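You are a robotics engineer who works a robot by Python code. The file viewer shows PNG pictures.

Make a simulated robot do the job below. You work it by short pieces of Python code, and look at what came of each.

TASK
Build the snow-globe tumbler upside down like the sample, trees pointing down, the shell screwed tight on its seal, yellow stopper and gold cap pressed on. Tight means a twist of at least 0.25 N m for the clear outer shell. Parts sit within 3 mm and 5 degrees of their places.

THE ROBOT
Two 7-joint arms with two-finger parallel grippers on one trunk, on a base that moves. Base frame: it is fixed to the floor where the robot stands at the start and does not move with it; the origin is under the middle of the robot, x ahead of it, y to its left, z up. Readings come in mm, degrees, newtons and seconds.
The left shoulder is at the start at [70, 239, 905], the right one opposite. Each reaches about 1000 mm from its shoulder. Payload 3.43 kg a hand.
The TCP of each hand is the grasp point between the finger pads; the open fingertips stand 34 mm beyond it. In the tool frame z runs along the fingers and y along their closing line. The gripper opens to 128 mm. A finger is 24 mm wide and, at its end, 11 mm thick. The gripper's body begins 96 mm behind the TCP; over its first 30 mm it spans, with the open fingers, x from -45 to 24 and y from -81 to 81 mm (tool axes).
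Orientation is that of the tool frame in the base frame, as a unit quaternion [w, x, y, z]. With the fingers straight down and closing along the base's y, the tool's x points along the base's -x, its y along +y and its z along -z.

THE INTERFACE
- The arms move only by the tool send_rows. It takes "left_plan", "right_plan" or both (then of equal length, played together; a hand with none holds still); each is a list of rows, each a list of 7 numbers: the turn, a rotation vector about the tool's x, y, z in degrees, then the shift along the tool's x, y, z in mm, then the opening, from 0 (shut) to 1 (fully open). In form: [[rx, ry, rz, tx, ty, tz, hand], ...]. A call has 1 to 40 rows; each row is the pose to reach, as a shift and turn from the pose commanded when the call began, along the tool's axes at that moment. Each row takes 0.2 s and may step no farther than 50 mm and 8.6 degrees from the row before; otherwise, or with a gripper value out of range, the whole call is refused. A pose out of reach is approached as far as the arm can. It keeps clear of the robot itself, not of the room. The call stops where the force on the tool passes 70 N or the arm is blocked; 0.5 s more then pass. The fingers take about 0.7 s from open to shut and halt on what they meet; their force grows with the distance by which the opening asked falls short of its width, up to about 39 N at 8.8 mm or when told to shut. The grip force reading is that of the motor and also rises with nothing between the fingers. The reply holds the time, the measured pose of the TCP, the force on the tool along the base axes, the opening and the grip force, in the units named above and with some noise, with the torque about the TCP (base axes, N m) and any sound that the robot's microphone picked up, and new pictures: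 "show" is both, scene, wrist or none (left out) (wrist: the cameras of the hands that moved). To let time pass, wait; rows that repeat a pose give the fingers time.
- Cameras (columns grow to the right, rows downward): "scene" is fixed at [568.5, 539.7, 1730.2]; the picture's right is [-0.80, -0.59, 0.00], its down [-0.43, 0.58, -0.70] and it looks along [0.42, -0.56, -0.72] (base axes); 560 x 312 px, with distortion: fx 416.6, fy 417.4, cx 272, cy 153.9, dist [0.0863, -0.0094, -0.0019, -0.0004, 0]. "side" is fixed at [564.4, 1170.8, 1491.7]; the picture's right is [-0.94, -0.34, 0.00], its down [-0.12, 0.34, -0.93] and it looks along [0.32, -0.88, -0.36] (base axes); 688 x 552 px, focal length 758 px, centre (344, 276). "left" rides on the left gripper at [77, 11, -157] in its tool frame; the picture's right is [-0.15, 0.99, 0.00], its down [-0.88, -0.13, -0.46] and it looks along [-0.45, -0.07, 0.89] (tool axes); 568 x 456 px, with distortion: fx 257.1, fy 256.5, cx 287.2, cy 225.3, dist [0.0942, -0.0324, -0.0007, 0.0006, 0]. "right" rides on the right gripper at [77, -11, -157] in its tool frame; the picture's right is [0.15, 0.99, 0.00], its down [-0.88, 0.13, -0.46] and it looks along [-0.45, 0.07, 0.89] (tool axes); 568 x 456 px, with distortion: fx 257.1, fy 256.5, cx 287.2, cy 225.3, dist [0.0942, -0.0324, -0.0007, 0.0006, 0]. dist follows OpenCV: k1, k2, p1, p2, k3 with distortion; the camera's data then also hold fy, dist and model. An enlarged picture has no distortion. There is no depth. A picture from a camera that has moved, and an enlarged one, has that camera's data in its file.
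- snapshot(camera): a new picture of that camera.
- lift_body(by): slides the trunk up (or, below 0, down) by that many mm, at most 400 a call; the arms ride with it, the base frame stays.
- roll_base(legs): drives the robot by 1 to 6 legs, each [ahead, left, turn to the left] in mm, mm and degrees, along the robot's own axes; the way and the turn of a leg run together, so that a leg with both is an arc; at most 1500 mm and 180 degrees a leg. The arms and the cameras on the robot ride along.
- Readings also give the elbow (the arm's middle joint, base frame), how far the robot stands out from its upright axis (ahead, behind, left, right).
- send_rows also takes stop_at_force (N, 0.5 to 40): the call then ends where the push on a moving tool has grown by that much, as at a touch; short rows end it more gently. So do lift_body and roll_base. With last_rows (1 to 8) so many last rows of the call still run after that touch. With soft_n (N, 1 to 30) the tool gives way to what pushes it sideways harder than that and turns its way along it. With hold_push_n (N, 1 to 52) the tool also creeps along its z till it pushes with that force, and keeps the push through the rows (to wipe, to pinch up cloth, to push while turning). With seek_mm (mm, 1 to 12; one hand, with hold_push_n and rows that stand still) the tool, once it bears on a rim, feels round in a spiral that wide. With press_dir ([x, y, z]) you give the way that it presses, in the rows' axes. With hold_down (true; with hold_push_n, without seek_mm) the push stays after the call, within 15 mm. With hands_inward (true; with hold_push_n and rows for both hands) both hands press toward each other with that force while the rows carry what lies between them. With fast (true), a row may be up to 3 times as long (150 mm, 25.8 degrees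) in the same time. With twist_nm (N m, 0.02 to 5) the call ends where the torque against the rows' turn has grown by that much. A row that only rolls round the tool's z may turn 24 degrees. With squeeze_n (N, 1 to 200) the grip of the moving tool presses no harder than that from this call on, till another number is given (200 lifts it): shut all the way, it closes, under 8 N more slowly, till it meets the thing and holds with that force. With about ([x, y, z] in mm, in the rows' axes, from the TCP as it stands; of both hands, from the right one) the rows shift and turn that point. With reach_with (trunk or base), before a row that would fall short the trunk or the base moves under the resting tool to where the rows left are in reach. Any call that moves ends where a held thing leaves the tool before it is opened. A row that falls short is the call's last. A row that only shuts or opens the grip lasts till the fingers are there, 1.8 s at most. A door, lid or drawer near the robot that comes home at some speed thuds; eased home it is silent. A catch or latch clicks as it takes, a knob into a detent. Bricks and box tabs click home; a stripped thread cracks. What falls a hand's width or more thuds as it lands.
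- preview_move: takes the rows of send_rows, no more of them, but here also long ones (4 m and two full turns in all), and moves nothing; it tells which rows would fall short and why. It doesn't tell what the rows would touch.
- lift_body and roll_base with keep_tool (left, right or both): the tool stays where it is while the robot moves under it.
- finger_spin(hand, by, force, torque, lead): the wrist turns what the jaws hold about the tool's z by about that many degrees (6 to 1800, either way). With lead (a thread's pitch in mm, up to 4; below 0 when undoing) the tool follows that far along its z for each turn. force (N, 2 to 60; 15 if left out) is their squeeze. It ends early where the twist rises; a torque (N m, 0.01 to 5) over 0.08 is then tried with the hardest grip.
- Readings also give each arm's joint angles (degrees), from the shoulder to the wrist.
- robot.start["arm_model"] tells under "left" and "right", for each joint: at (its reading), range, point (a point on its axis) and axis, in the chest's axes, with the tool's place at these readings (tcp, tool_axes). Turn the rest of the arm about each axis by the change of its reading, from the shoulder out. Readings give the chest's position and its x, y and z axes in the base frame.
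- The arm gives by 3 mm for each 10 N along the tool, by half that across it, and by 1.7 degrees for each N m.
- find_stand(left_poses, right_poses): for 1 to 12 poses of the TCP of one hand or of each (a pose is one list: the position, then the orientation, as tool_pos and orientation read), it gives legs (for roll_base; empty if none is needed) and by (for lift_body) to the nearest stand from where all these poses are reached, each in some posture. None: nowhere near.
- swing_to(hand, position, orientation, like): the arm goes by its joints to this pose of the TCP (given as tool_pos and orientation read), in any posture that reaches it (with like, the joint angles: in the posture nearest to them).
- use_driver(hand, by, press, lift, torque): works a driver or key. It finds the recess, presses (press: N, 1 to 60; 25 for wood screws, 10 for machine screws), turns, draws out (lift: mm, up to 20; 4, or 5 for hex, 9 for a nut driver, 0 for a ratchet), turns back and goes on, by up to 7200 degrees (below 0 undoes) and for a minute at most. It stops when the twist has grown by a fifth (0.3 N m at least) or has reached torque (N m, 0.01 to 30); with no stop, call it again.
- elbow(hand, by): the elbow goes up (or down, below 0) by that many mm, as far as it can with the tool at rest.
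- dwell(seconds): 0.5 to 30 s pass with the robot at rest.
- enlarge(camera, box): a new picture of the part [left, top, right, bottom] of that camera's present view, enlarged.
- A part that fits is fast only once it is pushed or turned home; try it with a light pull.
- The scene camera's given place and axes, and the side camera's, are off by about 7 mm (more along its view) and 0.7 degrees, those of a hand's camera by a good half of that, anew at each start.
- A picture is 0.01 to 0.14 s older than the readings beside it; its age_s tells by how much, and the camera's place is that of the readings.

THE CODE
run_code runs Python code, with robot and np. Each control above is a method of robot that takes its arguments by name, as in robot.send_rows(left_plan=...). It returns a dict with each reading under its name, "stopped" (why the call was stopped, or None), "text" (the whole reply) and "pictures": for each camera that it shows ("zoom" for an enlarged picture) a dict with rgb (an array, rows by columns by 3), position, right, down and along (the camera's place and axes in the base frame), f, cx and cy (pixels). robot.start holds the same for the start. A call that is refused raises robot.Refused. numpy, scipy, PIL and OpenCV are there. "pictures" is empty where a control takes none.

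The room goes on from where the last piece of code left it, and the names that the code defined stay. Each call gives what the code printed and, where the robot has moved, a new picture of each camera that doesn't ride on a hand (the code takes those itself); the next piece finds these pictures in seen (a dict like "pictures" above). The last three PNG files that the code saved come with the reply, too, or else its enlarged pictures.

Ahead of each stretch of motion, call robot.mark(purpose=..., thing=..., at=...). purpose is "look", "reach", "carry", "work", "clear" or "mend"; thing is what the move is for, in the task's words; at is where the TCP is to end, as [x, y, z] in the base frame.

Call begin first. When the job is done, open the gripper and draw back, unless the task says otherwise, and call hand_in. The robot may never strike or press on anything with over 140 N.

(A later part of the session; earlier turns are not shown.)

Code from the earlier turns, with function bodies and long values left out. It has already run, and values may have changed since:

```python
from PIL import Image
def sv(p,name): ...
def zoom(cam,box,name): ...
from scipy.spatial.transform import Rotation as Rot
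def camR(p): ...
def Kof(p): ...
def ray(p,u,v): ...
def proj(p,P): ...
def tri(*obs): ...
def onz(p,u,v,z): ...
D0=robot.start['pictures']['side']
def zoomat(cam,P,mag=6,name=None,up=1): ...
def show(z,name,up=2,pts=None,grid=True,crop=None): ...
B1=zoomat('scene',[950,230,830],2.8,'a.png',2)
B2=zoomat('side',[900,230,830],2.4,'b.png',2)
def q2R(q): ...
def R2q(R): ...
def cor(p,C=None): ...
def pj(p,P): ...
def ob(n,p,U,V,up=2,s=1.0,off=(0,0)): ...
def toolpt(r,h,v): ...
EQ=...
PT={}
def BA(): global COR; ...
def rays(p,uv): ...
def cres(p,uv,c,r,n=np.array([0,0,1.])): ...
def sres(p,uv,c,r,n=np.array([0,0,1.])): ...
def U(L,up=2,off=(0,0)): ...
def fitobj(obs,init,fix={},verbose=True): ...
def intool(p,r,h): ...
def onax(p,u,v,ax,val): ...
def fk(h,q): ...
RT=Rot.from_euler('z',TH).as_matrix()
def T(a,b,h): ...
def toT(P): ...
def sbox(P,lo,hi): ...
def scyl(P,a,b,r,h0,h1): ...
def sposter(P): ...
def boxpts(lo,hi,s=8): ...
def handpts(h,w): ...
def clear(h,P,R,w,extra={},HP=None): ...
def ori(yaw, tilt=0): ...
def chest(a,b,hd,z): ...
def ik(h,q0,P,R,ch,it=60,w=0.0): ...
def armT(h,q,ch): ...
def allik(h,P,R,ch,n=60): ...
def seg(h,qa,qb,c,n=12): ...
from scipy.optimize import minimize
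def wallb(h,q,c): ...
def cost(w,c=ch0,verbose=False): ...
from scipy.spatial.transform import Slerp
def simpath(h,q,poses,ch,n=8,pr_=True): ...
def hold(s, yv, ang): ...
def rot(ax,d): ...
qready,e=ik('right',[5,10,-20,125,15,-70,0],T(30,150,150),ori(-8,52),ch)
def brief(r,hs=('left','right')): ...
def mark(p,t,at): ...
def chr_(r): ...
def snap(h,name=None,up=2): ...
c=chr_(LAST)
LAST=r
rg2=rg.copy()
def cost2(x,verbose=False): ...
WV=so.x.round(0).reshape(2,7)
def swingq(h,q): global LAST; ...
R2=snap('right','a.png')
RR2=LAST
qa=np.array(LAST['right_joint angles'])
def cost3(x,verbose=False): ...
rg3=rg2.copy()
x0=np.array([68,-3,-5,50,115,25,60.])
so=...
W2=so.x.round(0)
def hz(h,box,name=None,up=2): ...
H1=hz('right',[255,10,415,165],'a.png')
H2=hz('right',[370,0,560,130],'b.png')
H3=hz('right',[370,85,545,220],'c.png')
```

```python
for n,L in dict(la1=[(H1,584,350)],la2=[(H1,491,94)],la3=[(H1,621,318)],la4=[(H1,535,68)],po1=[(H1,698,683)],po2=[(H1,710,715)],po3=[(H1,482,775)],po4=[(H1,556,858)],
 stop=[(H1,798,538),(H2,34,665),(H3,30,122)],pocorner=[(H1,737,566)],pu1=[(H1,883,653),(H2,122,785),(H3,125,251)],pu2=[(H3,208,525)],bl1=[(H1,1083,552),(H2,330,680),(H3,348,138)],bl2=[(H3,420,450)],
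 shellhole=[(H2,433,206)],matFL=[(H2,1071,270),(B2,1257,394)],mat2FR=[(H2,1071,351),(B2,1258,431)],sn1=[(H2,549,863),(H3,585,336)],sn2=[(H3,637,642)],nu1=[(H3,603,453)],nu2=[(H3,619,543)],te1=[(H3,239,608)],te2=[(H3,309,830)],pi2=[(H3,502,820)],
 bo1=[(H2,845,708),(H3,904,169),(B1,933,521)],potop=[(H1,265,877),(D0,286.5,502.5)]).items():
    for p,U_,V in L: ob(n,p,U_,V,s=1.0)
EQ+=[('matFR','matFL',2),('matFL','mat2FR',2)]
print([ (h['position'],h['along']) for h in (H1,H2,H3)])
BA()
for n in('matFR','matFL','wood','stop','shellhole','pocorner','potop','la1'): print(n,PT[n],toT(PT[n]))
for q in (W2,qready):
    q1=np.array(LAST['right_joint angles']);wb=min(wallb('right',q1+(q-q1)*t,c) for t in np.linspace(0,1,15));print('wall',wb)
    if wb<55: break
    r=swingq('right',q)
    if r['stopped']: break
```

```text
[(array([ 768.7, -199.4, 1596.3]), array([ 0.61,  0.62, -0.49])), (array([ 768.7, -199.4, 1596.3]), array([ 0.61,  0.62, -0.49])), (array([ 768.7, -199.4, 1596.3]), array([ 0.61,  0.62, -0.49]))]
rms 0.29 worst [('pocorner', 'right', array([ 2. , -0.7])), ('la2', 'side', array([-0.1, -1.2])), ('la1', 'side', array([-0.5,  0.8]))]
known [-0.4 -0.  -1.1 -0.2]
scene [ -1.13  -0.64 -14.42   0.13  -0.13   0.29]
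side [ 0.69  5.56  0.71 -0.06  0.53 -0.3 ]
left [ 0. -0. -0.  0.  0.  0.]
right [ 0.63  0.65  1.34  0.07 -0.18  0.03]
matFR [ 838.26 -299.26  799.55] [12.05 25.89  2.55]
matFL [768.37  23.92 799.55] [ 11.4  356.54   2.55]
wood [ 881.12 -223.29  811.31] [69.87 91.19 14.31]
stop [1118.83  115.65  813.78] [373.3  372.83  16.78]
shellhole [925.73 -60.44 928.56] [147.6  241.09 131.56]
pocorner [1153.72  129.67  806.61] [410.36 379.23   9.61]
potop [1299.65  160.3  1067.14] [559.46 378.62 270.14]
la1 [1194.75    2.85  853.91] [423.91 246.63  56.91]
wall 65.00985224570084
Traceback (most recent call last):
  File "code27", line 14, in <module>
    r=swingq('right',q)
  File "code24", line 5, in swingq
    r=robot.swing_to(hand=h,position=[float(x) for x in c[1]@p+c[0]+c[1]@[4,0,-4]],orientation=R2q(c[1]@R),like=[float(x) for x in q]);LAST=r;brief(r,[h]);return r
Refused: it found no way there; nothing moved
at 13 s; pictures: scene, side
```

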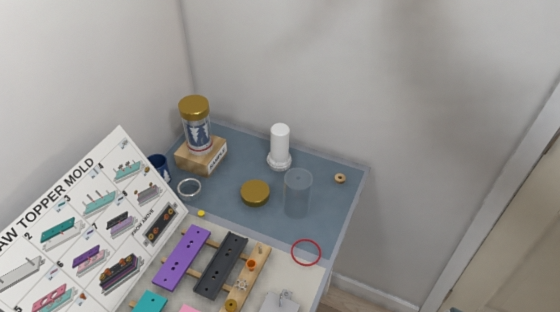

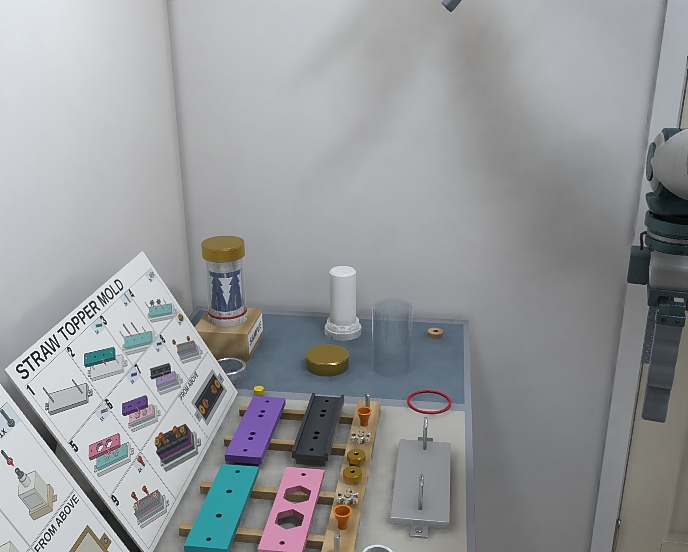

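```python
def cur(h): return np.array(LAST[h+'_tool_pos']),q2R(LAST[h+'_orientation'])
def rel(h,P,R,w,base=None):
    P0,R0=base or cur(h);return [float(x) for x in np.r_[np.degrees(Rot.from_matrix(R0.T@R).as_rotvec()),R0.T@(P-P0),np.clip(w/128,0,1)]]
c=chr_(LAST)
def poseq(h,q,c):
    p,R,_,_=fk(h,q);return c[1]@p+c[0],c[1]@R
print(robot.preview_move(right_plan=[rel('right',*poseq('right',W2,c),128)])['text'])
print(robot.preview_move(right_plan=[rel('right',*poseq('right',qready,c),128)])['text'])
Pe,Re=poseq('right',qready,c)
simpath('right',qa,[('direct',Pe,Re)],c,n=30)
for W in (W2,WV[1]):
    Q=[qa+(W-qa)*t for t in (.33,.67,1)]+[W+(qready-W)*t for t in np.linspace(0,1,7)[1:]]
    simpath('right',qa,[('x',*poseq('right',q,c)) for q in Q],c,n=6);print()
```

```text
every row is in reach
right hand would fall short: row 1 (row 1: joint 2, 6 at its end (1 is at the shoulder); short by 517.0 mm and 30.0 degrees; another posture of the arm reaches the last pose; with reach_with the robot looks for a place from which the rows are in reach)
direct [ -0. -23.   9. 140. 164.  99. 131.] 0.748 min|j6| 92 [[-628.0, 541.0, 113.0], [-423.0, 365.0, 317.0]]
x [113. -10.  67.  36. 114.  72.  80.] 0.0 min|j6| 72 [[-302.0, 349.0, 686.0], [-68.0, 188.0, 870.0]]
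x [107. -14.  57.  42. 113.  54.  61.] 0.0 min|j6| 54 [[-287.0, 378.0, 652.0], [-56.0, 226.0, 846.0]]
x [ 99. -21.  49.  48. 118.  36.  35.] 0.0 min|j6| 36 [[-274.0, 430.0, 597.0], [-29.0, 303.0, 793.0]]
x [ 81. -18.  30.  62. 131.  13.  10.] 0.0 min|j6| 13 [[-265.0, 419.0, 473.0], [-31.0, 290.0, 681.0]]
x [ 62.  -4.  -0.  77. 136.   2.   1.] 0.0 min|j6| 2 [[-302.0, 336.0, 339.0], [-60.0, 293.0, 572.0]]
x [ 52.  15. -27.  91. 129.   0.  -6.] 0.0 min|j6| 0 [[-374.0, 223.0, 273.0], [-114.0, 309.0, 471.0]]
x [ 62.  37. -69. 106. 133.  17. -19.] 0.0 min|j6| 1 [[-425.0, 93.0, 350.0], [-190.0, 334.0, 387.0]]
x [  82.   40. -111.  120.  156.   38.  -51.] 0.0 min|j6| 20 [[-410.0, 71.0, 446.0], [-287.0, 362.0, 326.0]]
x [  98.   22. -147.  135.  164.   66.  -54.] 0.177 min|j6| 41 [[-327.0, 164.0, 538.0], [-394.0, 395.0, 300.0]]

x [110.  -9.  65.  28. 112.  67.  89.] 0.0 min|j6| 67 [[-296.0, 345.0, 671.0], [-30.0, 219.0, 836.0]]
x [102. -11.  54.  26. 105.  45.  82.] 0.0 min|j6| 45 [[-278.0, 353.0, 618.0], [14.0, 253.0, 755.0]]
x [ 93. -12.  44.  24.  99.  23.  73.] 0.0 min|j6| 23 [[-266.0, 366.0, 554.0], [51.0, 291.0, 647.0]]
x [ 78. -11.  26.  42. 118.   3.  37.] 0.0 min|j6| 3 [[-268.0, 363.0, 447.0], [32.0, 260.0, 564.0]]
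x [ 62.   4. -11.  61. 122.  -1.  31.] 0.0 min|j6| 0 [[-314.0, 282.0, 335.0], [-11.0, 256.0, 483.0]]
x [ 57.  24. -44.  79. 117.   4.  27.] 0.0 min|j6| 1 [[-382.0, 168.0, 310.0], [-77.0, 274.0, 410.0]]
x [ 75.  38. -92.  98. 135.  22.   0.] 0.0 min|j6| 6 [[-406.0, 83.0, 414.0], [-165.0, 310.0, 349.0]]
x [  91.   35. -127.  116.  156.   41.  -34.] 0.0 min|j6| 24 [[-380.0, 94.0, 498.0], [-273.0, 352.0, 308.0]]
x [  98.   22. -147.  135.  164.   66.  -54.] 0.177 min|j6| 44 [[-327.0, 164.0, 538.0], [-394.0, 395.0, 300.0]]
at 13 s; pictures: scene, side
```

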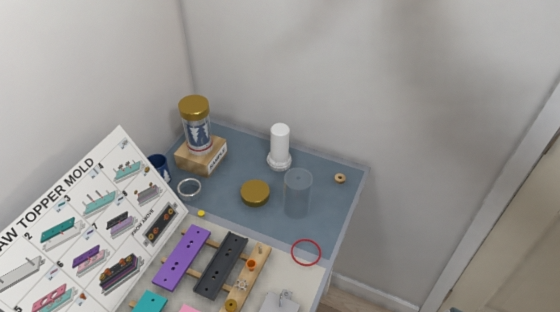

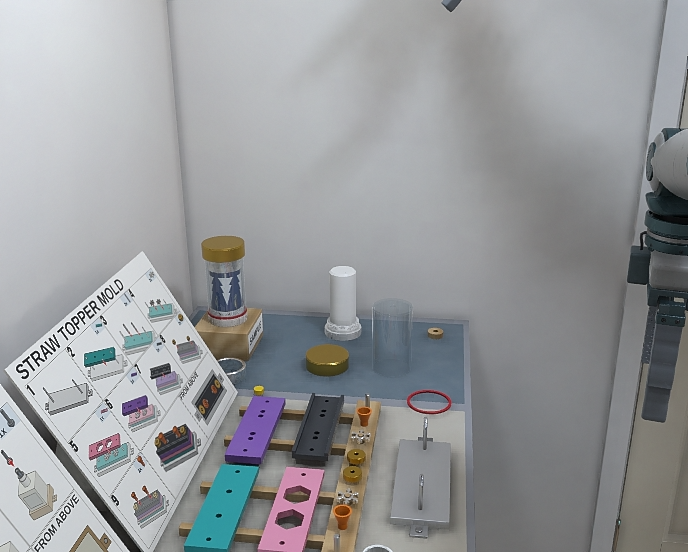

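```python
from scipy.ndimage import gaussian_filter1d
def dense(h,wps,blend=25,base=None,w0=None):
    P0,R0=base or cur(h);w=WCMD[h] if w0 is None else w0
    Ps=[P0];Rs=[R0];Ws=[w]
    for P,R,w_ in wps:
        Ps.append(np.array(P,float));Rs.append(Rs[-1] if R is None else R);Ws.append(Ws[-1] if w_ is None else w_)
    L=[0]
    for i in range(1,len(Ps)): L.append(L[-1]+max(np.linalg.norm(Ps[i]-Ps[i-1]),np.degrees(Rot.from_matrix(Rs[i-1].T@Rs[i]).magnitude())*50/8.6,1e-2))
    n=max(20,int(L[-1]));s=np.linspace(0,L[-1],n);Ps=np.array(Ps)
    X=np.c_[[np.interp(s,L,Ps[:,k]) for k in range(3)]].T;Q=Slerp(L,Rot.from_matrix(Rs))(np.clip(s,0,L[-1])).as_quat()
    for i in range(1,n):
        if Q[i]@Q[i-1]<0: Q[i]*=-1
    Y=np.c_[X,Q]
    if blend and len(wps)>1:
        sg=blend*n/L[-1];k=min(n-1,int(4*sg));Z=np.vstack([2*Y[0]-Y[k:0:-1],Y,2*Y[-1]-Y[-2:-k-2:-1]]);Z=gaussian_filter1d(Z,sg,axis=0,radius=k)[k:-k];Y=Z
    return s,Y,np.interp(s,L,Ws)
def prof(n,ease=2.5):
    v=np.minimum(1,np.minimum(np.arange(1,n+1)/ease,np.arange(n,0,-1)/(ease+.5)));return np.cumsum(v)/v.sum(),v.max()/v.sum()
def nrows(L,step):
    n=1
    while prof(n)[1]*L>step: n+=1
    return n
def sample(D,n):
    s,Y,W=D;t=prof(n)[0]*s[-1];Z=np.c_[[np.interp(t,s,Y[:,k]) for k in range(7)]].T
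    return [(z[:3],Rot.from_quat(z[3:]).as_matrix(),w) for z,w in zip(Z,np.interp(t,s,W))]
WCMD={'left':128,'right':128}
def plan(step=44,blend=25,**hw):
    D={h:dense(h,w,blend) for h,w in hw.items()};n=max(nrows(d[0][-1],step) for d in D.values())
    return {h:sample(d,n) for h,d in D.items()}
def check(pl,extra={},every=1,show_=False):
    c=chr_(LAST);cl={}
    for h,ps in pl.items():
        q=np.array(LAST[h+'_joint angles']);p0=poseq(h,q,c)[0];off=p0-cur(h)[0];mn={};em=0;eb=1e9
        for i,(P,R,w) in enumerate(ps):
            q,e=ik(h,q,P+off,R,c);em=max(em,e);A=armT(h,q,c);eb=min(eb,A[1,1])
            for k,v in clear(h,P,R,max(w,LAST[h+'_grip_width'] if w<=1 else 0),extra).items(): mn[k]=min(mn.get(k,1e9),v)
            if show_ and i%3==0: print(i,q.round(0),A[1:].round(0).tolist())
        print(h,len(ps),'rows; q',q.round(0),'err',round(em,3),'elbow',A[1].round(0),'min elbow b',round(eb),{k:v for k,v in mn.items() if v<60})
    n=len(next(iter(pl.values())));d=1e9
    from scipy.spatial import cKDTree
    for i in range(n):
        X=[]
        for h in('left','right'):
            P,R,w=pl[h][i] if h in pl else (*cur(h),LAST[h+'_grip_width'])
            if w<=1: w=LAST[h+'_grip_width']
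            X.append(handpts(h,w)@R.T+P)
        d=min(d,cKDTree(X[0]).query(X[1][::2])[0].min())
    print('hands apart',round(d,1))
def go(pl,pad=0,quiet=False,**kw):
    global LAST
    n=len(next(iter(pl.values())))
    if pad: pl={h:ps+[ps[-1]]*pad for h,ps in pl.items()};n+=pad
    for i in range(0,n,40):
        r=robot.send_rows(**{h+'_plan':[rel(h,*p) for p in ps[i:i+40]] for h,ps in pl.items()},**kw);LAST={**LAST,**r} if 'left_tool_pos' not in r or 'right_tool_pos' not in r else r
        if r['stopped']: break
    for h,ps in pl.items():
        WCMD[h]=ps[-1][2]
        if not quiet: print(h,'off target (T)',((cur(h)[0]-ps[-1][0])@RT).round(1),(np.degrees(Rot.from_matrix(cur(h)[1]@ps[-1][1].T).as_rotvec())@RT).round(2))
    if not quiet: brief(r,list(pl))
    return r
def prev(pl): print(robot.preview_move(**{h+'_plan':[rel(h,*p) for p in ps[:40]] for h,ps in pl.items()})['text'])
Q=[[88,-9,38,48,118,20,55],[52,-3,5,88,100,-30,25],[22,8,-15,120,55,-62,8],qready]
pl=plan(right=[(*poseq('right',np.array(q,float),c),w) for q,w in zip(Q,(110,90,80,80))],blend=50,step=47)
check(pl,show_=True);prev(pl)
```

```text
0 [117.  -9.  75.  30. 118.  88.  94.] [[-315.0, 347.0, 711.0], [-65.0, 206.0, 890.0], [92.0, 217.0, 715.0]]
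3 [113. -15.  67.  39. 113.  78.  81.] [[-300.0, 384.0, 686.0], [-65.0, 233.0, 876.0], [105.0, 176.0, 723.0]]
6 [106. -18.  60.  49. 112.  62.  67.] [[-284.0, 411.0, 640.0], [-59.0, 249.0, 834.0], [119.0, 132.0, 732.0]]
9 [ 98. -18.  53.  53. 114.  43.  56.] [[-270.0, 410.0, 586.0], [-45.0, 239.0, 772.0], [133.0, 88.0, 741.0]]
12 [ 90. -14.  47.  53. 119.  22.  45.] [[-263.0, 381.0, 531.0], [-28.0, 208.0, 702.0], [144.0, 53.0, 748.0]]
15 [ 77. -14.  32.  63. 128.   9.  34.] [[-268.0, 385.0, 440.0], [-35.0, 228.0, 627.0], [125.0, 95.0, 739.0]]
18 [ 65. -11.  19.  73. 127.  -1.  29.] [[-290.0, 377.0, 359.0], [-52.0, 250.0, 563.0], [95.0, 162.0, 725.0]]
21 [ 57.  -7.  10.  79. 122. -12.  24.] [[-315.0, 353.0, 307.0], [-73.0, 256.0, 521.0], [66.0, 229.0, 710.0]]
24 [ 53.   0.   0.  86. 116. -19.  21.] [[-341.0, 310.0, 275.0], [-99.0, 255.0, 505.0], [37.0, 295.0, 694.0]]
27 [ 46.   9.  -8.  94. 109. -26.  18.] [[-385.0, 257.0, 240.0], [-138.0, 251.0, 471.0], [2.0, 356.0, 630.0]]
30 [ 39.  18. -16. 104.  99. -30.  15.] [[-444.0, 207.0, 210.0], [-187.0, 259.0, 423.0], [-38.0, 410.0, 526.0]]
33 [ 34.  26. -27. 113.  78. -33.  20.] [[-490.0, 167.0, 202.0], [-236.0, 293.0, 387.0], [-78.0, 465.0, 420.0]]
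36 [ 29.  27. -34. 123.  50. -45.  27.] [[-523.0, 166.0, 183.0], [-291.0, 341.0, 358.0], [-124.0, 501.0, 316.0]]
39 [ 22.  31. -39. 132.  30. -62.  29.] [[-572.0, 155.0, 170.0], [-359.0, 364.0, 328.0], [-185.0, 479.0, 217.0]]
42 [ 18.  32. -45. 135.  16. -73.  28.] [[-604.0, 159.0, 158.0], [-399.0, 389.0, 297.0], [-228.0, 459.0, 151.0]]
right 43 rows; q [ 18.  32. -45. 135.  16. -73.  28.] err 0.0 elbow [-604.  159.  158.] min elbow b 155 {'wall': -5.6}
hands apart 75.9
right hand would fall short: row 24, 25, 26, 27, 28, 29, 30, 31, 32, 33, 34, 35, 36, 37, 38, 39, 40 (row 24: joint 3, 5 at its end (1 is at the shoulder); short by 4.0 mm and 37.0 degrees; another posture of the arm reaches the last pose; with reach_with the robot looks for a place from which the rows are in reach)
at 13 s; pictures: scene, side
```

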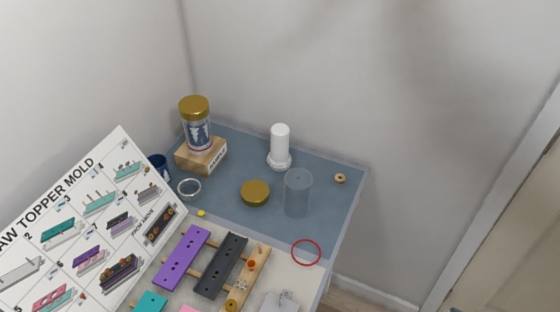

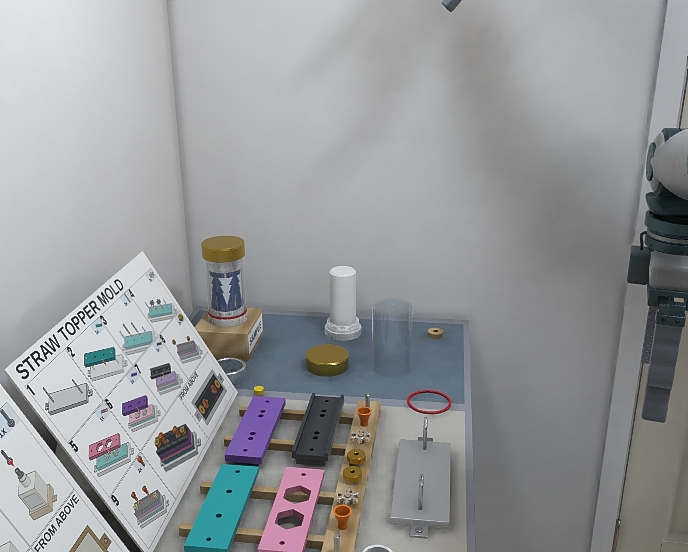

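```python
for qv in ([58,-8,8,70,150,45,60],[50,-6,5,80,150,40,50],[55,-8,10,60,145,35,60]):
    pl=plan(right=[(*poseq('right',np.array(qv,float),c),80)],step=47)
    check(pl);prev(pl)
    q=qa.copy()
    for P,R,w in pl['right']: q,e=ik('right',q,P,R,c)
    print(toT(P),np.round(seg('right',q,qready,c)[:4]),min(wallb('right',q+(qready-q)*t,c) for t in np.linspace(0,1,15)))
```

```text
right 12 rows; q [ 62. -19.  29.  71. 147.  38.  40.] err 0.042 elbow [-300.  434.  339.] min elbow b 360 {}
hands apart 333.8
every row is in reach
[168.67 165.76 459.28] [189. 113.   0. 879.] 40.086129592856445
right 14 rows; q [ 52. -15.  19.  81. 152.  35.  33.] err 0.033 elbow [-333.  416.  276.] min elbow b 360 {}
hands apart 312.6
every row is in reach
[130.39 161.51 452.83] [196. 141.   0. 817.] 70.56034480314703
right 13 rows; q [ 58. -17.  31.  61. 144.  28.  40.] err 0.041 elbow [-311.  422.  315.] min elbow b 359 {}
hands apart 333.4
every row is in reach
[189.55 163.61 359.72] [190. 115.   0. 832.] 39.621916812358826
at 13 s; pictures: scene, side
```

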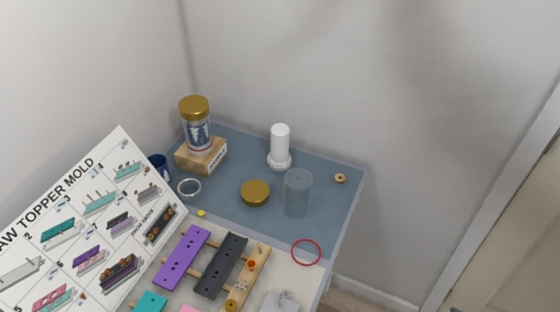

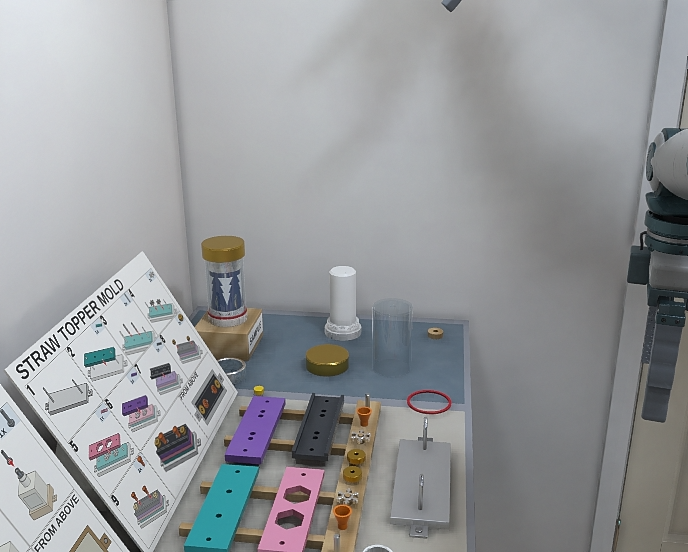

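```python
cands=[]
for qv in ([55,-8,0,75,140,15,40],[48,-6,-5,88,140,15,35],[60,-8,0,68,140,20,40]):
    pl=plan(right=[(*poseq('right',np.array(qv,float),c),80)],step=47)
    check(pl);prev(pl);cands.append(pl)
    q=qa.copy()
    for P,R,w in pl['right']: q,e=ik('right',q,P,R,c)
    print(toT(P),np.round(seg('right',q,qready,c)[:4]),min(wallb('right',q+(qready-q)*t,c) for t in np.linspace(0,1,15)))
```

```text
right 18 rows; q [ 55.  -7.  -1.  76. 140.  16.  41.] err 0.034 elbow [-323.  365.  291.] min elbow b 359 {}
hands apart 264.4
every row is in reach
[152.01 259.51 592.09] [138. 260.   0. 716.] 185.65005073785727
right 20 rows; q [ 48.  -3.  -9.  89. 135.  19.  44.] err 0.041 elbow [-354.  340.  249.] min elbow b 340 {}
hands apart 225.8
every row is in reach
[ 91.54 288.87 600.83] [144. 289.   0. 683.] 214.09204679916266
right 18 rows; q [ 60.  -9.   2.  69. 143.  20.  35.] err 0.038 elbow [-305.  375.  325.] min elbow b 356 {}
hands apart 282.4
every row is in reach
[183.96 250.36 591.79] [133. 250.   0. 742.] 176.60035433882203
at 13 s; pictures: scene, side
```

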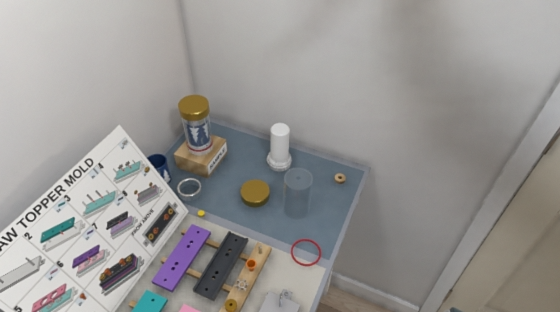

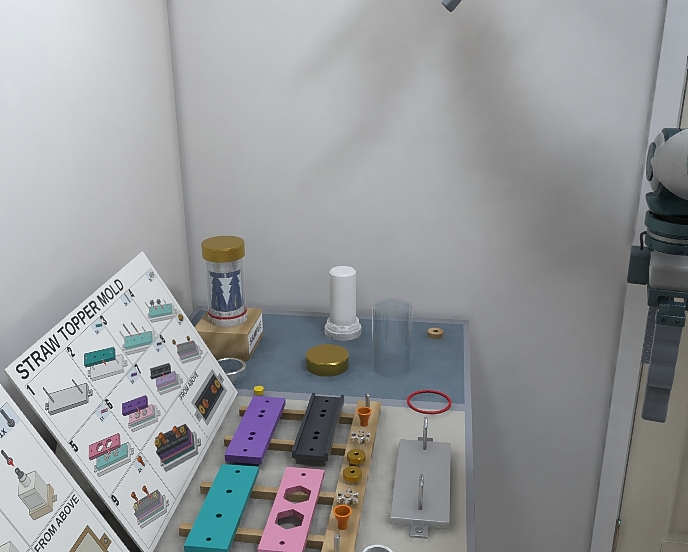

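```python
r=go(cands[0])
q1=np.array(LAST['right_joint angles']);wb=min(wallb('right',q1+(qready-q1)*t,c) for t in np.linspace(0,1,15));print('wall',wb,np.round(seg('right',q1,qready,c)[:4]))
if not r['stopped'] and wb>100: r=swingq('right',qready)
```

```text
right off target (T) [-0.7 -0.4 -1.9] [ 0.09 -0.09  0.03]
t 19.1 stopped: None
right T [151.3 259.2 590.2] F [-1.1, 0.4, -0.9] M [-0.01, 0.01, 0.0] w 80.2 0.0 q [ 55.  -1. -10.  76. 131.  21.  59.] elb [-331.  326.  292.]
   right joints allow a turn about the tool's z of : [160.0, -310.0]
wall 184.7957528481963 [143. 259.   0. 712.]
t 23.4 stopped: None
right T [-221.6  456.2  142.7] F [0.0, 0.0, -0.1] M [0.0, 0.0, 0.02] w 80.2 0.2 q [ 20.  34. -48. 134.  15. -70.  32.] elb [-600.  144.  170.]
at 23 s; pictures: scene, side
```

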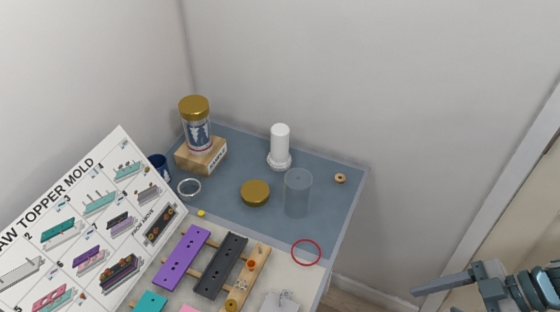

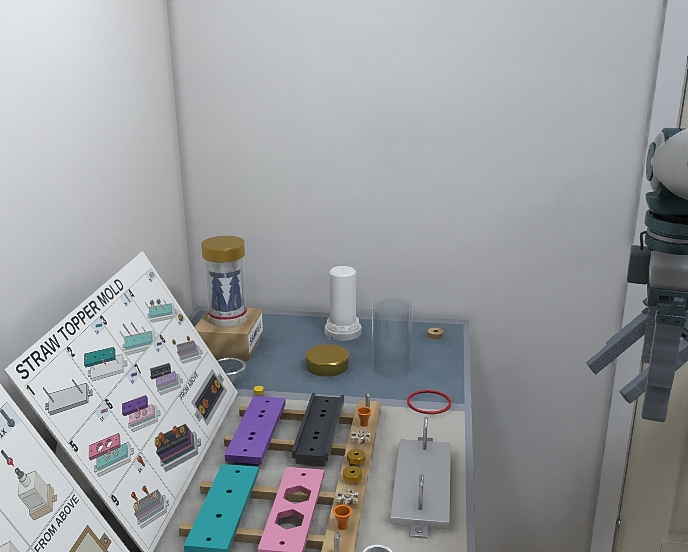

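```python
L2=snap('left');R3=snap('right');RR3=LAST
Image.fromarray(np.hstack([L2['rgb'],R3['rgb']])).save('a.png')
x,y,hd=LAST['robot x, y, heading'];tg=T(-255,630,0);th=np.radians(-54+12.09-hd)
d=Rot.from_euler('z',-hd,degrees=True).apply([tg[0]-x,tg[1]-y,0])[:2]
def Vm(t): return np.array([[np.sin(t)/t,-(1-np.cos(t))/t],[(1-np.cos(t))/t,np.sin(t)/t]])
uv=np.linalg.solve(Vm(th),d);print(x,y,hd,tg,uv,np.degrees(th),LAST['stands out'])
for t in np.linspace(.2,1,5):
    o=np.r_[[x,y]+Vm(th*t)@uv*t,0];Rz=Rot.from_euler('z',th*t).as_matrix()
    print([toT(o+Rz@(np.array(P)-[x,y,0])).round(0).tolist() for P in([x,y,0],LAST['right_elbow'],LAST['right_tool_pos'],LAST['left_tool_pos'],LAST['left_elbow'])])
```

```text
1.3 145.7 -0.1 [450.6  235.52 797.  ] [395.98 250.42] -41.809999999999995 [577.0, 299.0, 564.0, 544.0]
[[-623.0, 662.0, -797.0], [-583.0, 159.0, 170.0], [-163.0, 413.0, 143.0], [-102.0, 643.0, 275.0], [-67.0, 972.0, 579.0]]
[[-530.0, 675.0, -797.0], [-564.0, 171.0, 170.0], [-111.0, 361.0, 143.0], [-18.0, 580.0, 275.0], [65.0, 900.0, 579.0]]
[[-437.0, 674.0, -797.0], [-543.0, 180.0, 170.0], [-68.0, 302.0, 143.0], [57.0, 505.0, 275.0], [185.0, 810.0, 579.0]]
[[-344.0, 659.0, -797.0], [-521.0, 186.0, 170.0], [-33.0, 238.0, 143.0], [120.0, 420.0, 275.0], [291.0, 703.0, 579.0]]
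[[-255.0, 631.0, -797.0], [-499.0, 189.0, 170.0], [-9.0, 169.0, 143.0], [169.0, 327.0, 275.0], [380.0, 582.0, 579.0]]
at 23 s; pictures: a.png
```

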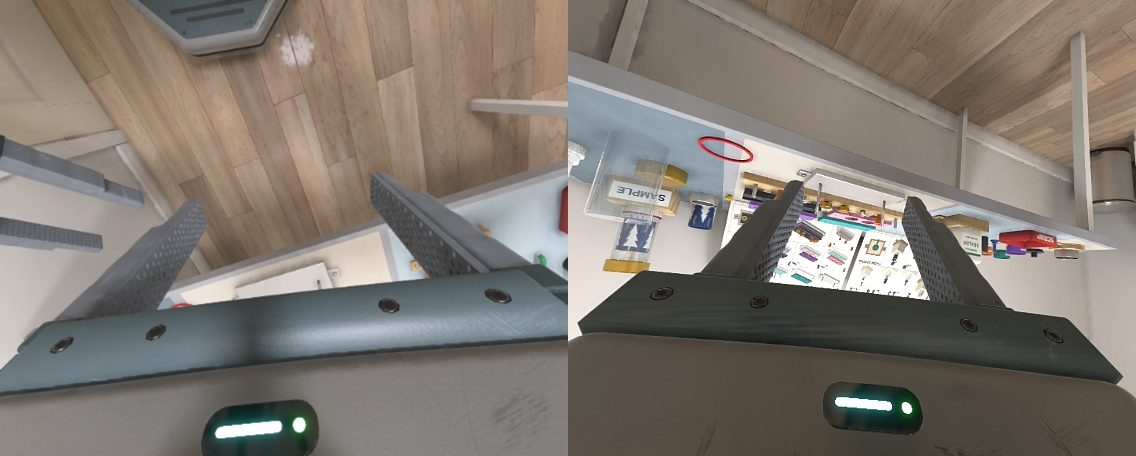

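```python
K1=zoomat('scene',toolpt(LAST,'right',[0,0,10]),5);K2=zoomat('side',toolpt(LAST,'right',[0,0,10]),5)
mark('reach','seal',T(169,327,275))
r=robot.roll_base(legs=[[float(uv[0]),float(uv[1]),float(np.degrees(th))]]);LAST=r;brief(r);print(r['robot x, y, heading'])
L3=snap('left');R4=snap('right');RR4=LAST
show(L3,'a.png');show(R4,'b.png')
```

```text
t 26.7 stopped: None
left T [170.3 324.4 274. ] F [0.4, 0.1, 0.4] M [0.01, -0.02, 0.0] w 128.1 0.1 q [ 103.   39. -106.  123.  -86.   78.  -98.] elb [383. 577. 579.]
right T [ -7.2 165.5 141.7] F [1.1, 0.0, 0.2] M [0.0, -0.03, -0.02] w 80.2 0.1 q [ 21.  34. -49. 134.  15. -70.  32.] elb [-495.  182.  171.]
[451.9, 233.3, -42.1]
at 27 s; pictures: scene, side, a.png, b.png
```

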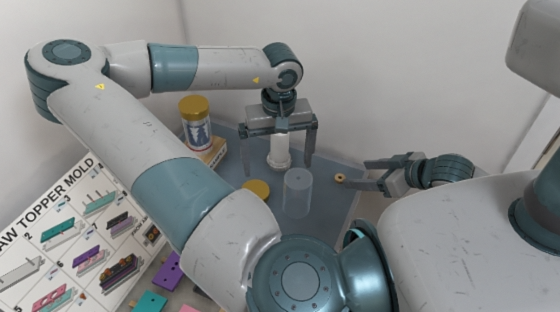

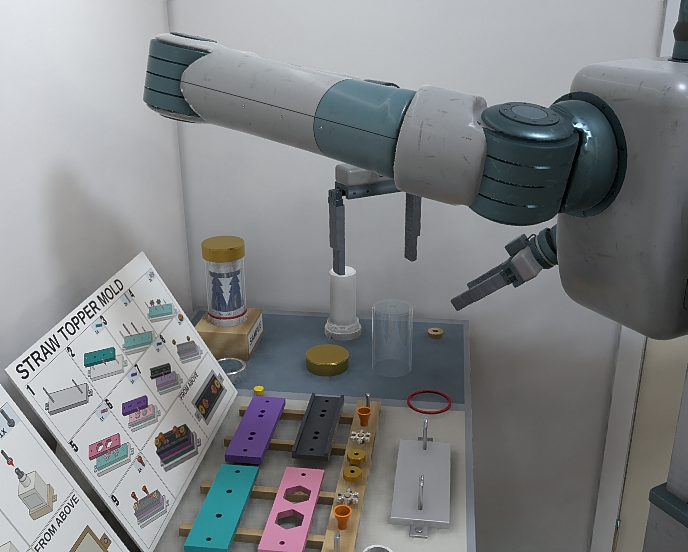

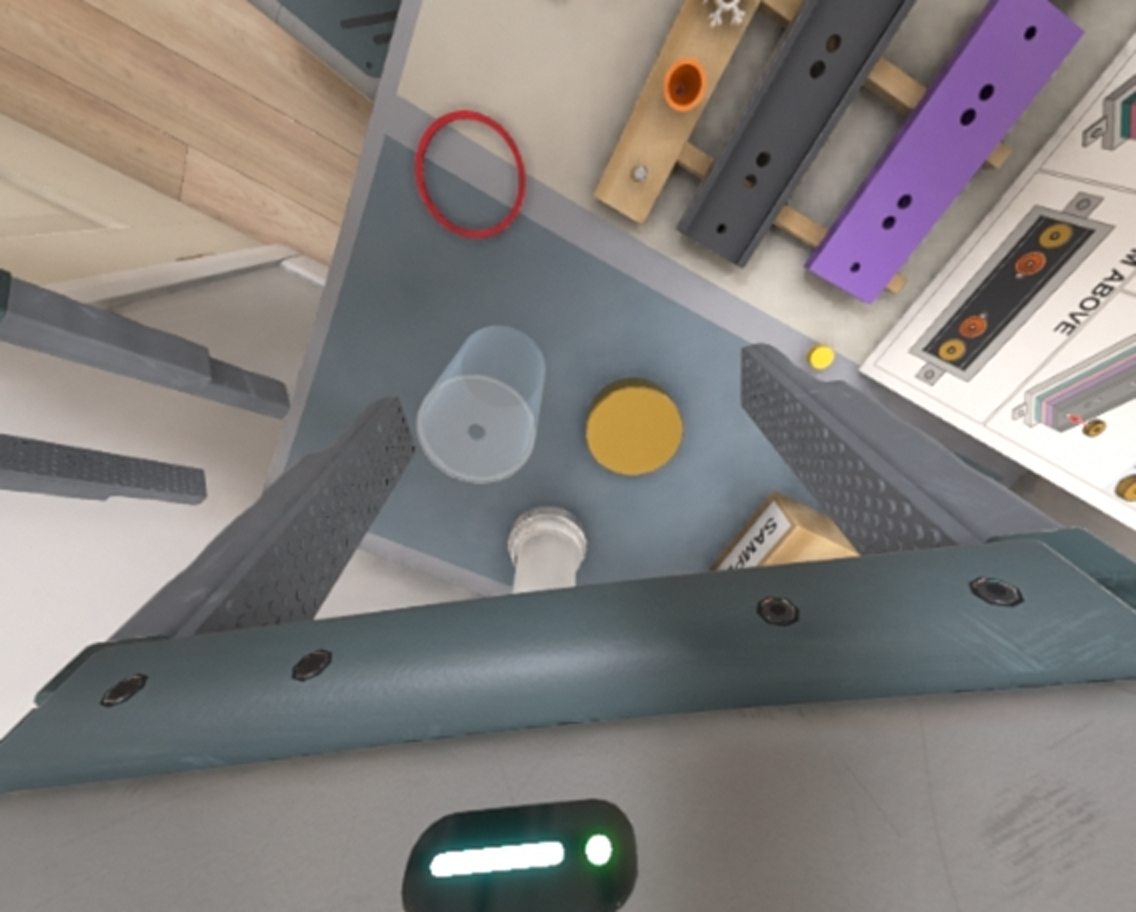

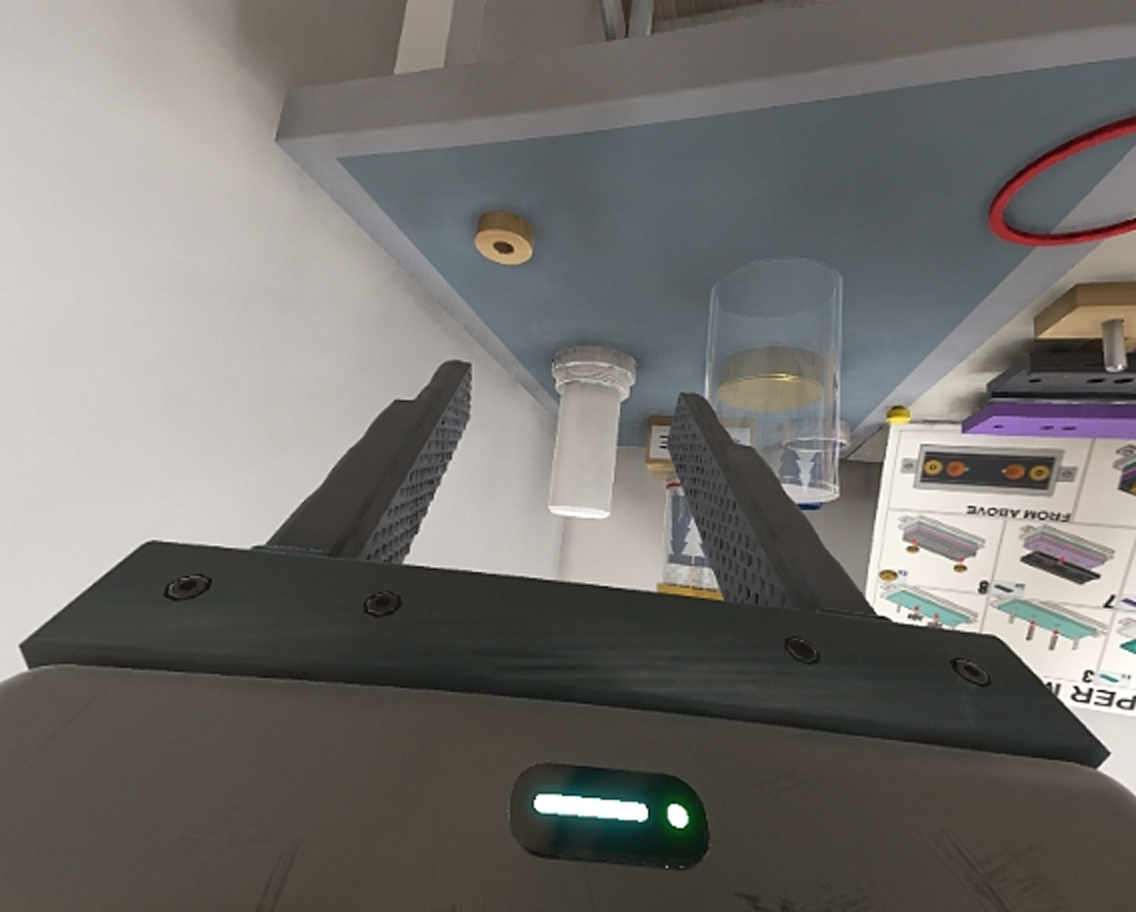

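```python
def fingerpts(r,h):
    w=r[h+'_grip_width']/2
    return np.array([toolpt(r,h,[x,s*(w+t),34]) for s in(1,-1) for x in(-12,12) for t in(0,11)])
J1=zoomat('side',toolpt(LAST,'left',[0,0,0]),6);J2=zoomat('scene',toolpt(LAST,'left',[0,0,-50]),3.5)
J3=zoomat('side',toolpt(LAST,'right',[0,0,-50]),5.5);J4=zoomat('scene',toolpt(LAST,'right',[0,0,-50]),5.5)
def ov(z,P,crop=None,up=2,col=(255,0,0)):
    show(z,'t.jpg',up,[(pj(cor(z),P),col)] if P is not None else None,crop=crop);return np.array(Image.open('t.jpg'))
FP=np.vstack([fingerpts(LAST,'left'),fingerpts(LAST,'right')])
Image.fromarray(np.vstack([ov(J1,FP,(64,300,624,552)),ov(J2,FP)])).save('a.png')
Image.fromarray(np.vstack([ov(J3,FP,(0,150,560,500)),ov(J4,FP,(0,50,560,260))])).save('b.png')
```

```text
at 27 s; pictures: a.png, b.png
```

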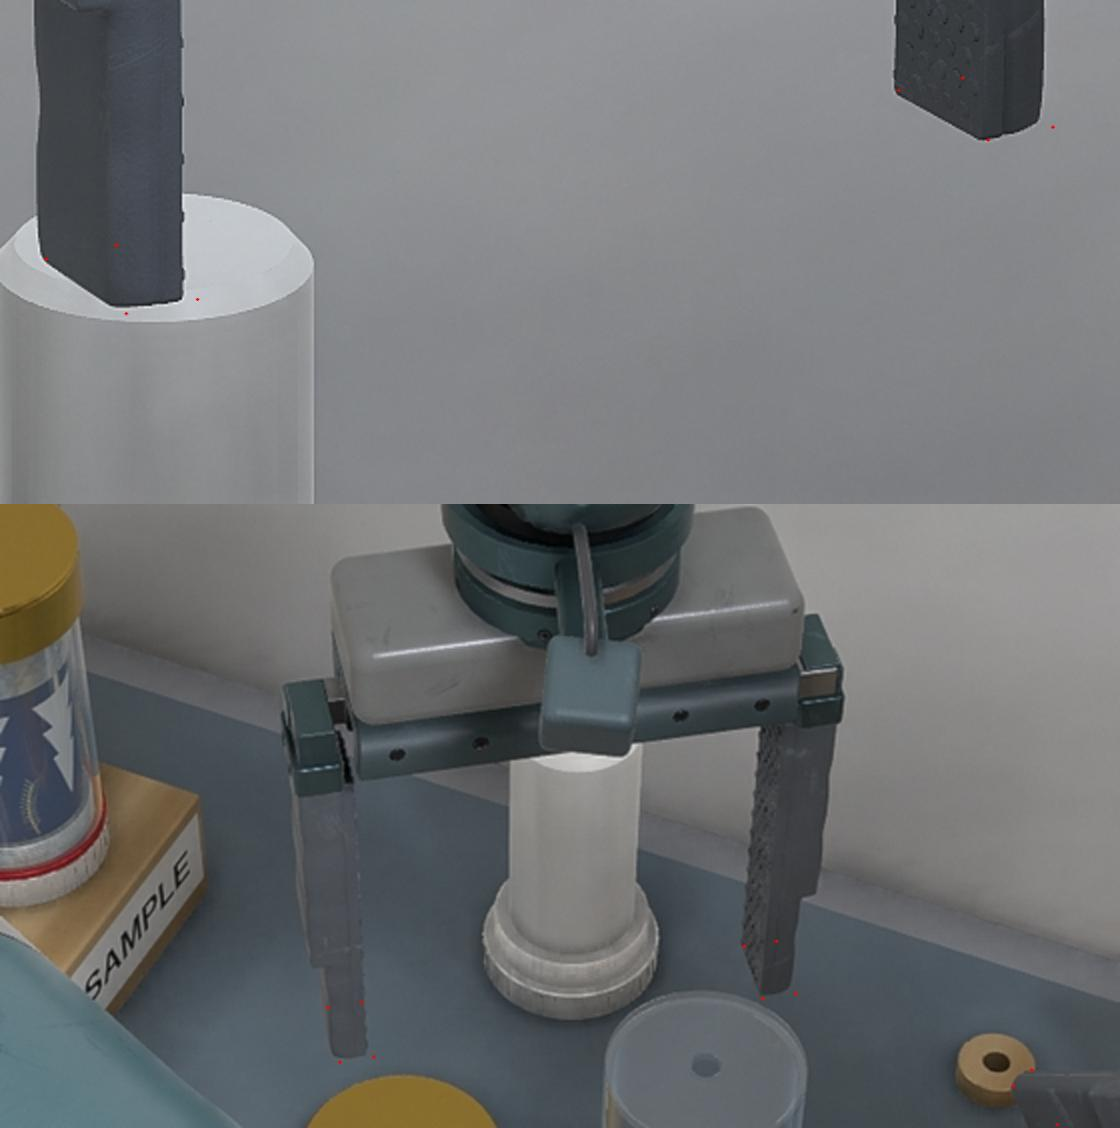

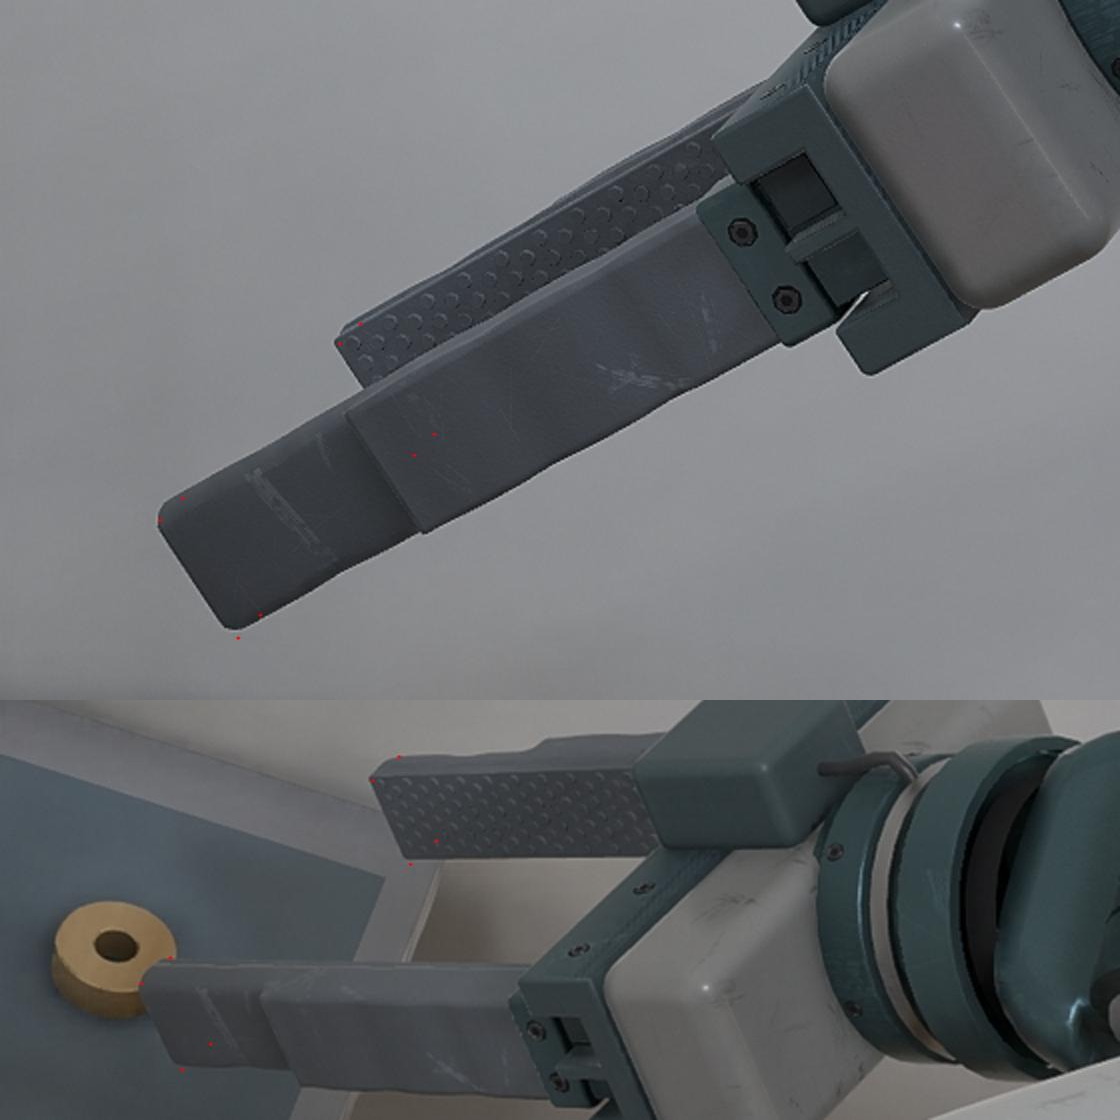

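```python
for p,r_,h in((R4,RR4,'right'),(R3,RR3,'right'),(R2,RR2,'right'),(L3,RR4,'left'),(L2,RR3,'left')):
    t=intool(p,r_,h);print(h,t['position'],(t['along']*100).round(1),(t['right']*100).round(1))
N1=hz('left',[180,0,400,176],'a.png');N2=hz('left',[195,150,355,300],'b.png');N3=hz('right',[150,60,440,290],'c.png')
N4=hz('left',[390,0,568,230])
```

```text
right [  75.59  -10.81 -156.89] [-45.3   6.5  88.9] [14.8 98.9  0.3]
right [  75.46  -13.43 -156.73] [-45.    6.6  89.1] [14.5 98.9 -0. ]
right [  78.9   -10.41 -158.47] [-45.3   6.5  88.9] [14.5 98.9  0.2]
left [  75.89   11.29 -156.14] [-45.   -6.5  89.1] [-14.6  98.9  -0.1]
left [  77.21   12.49 -155.47] [-45.3  -6.7  88.9] [-14.8  98.9  -0.1]
at 27 s; pictures: a.png, b.png, c.png
```

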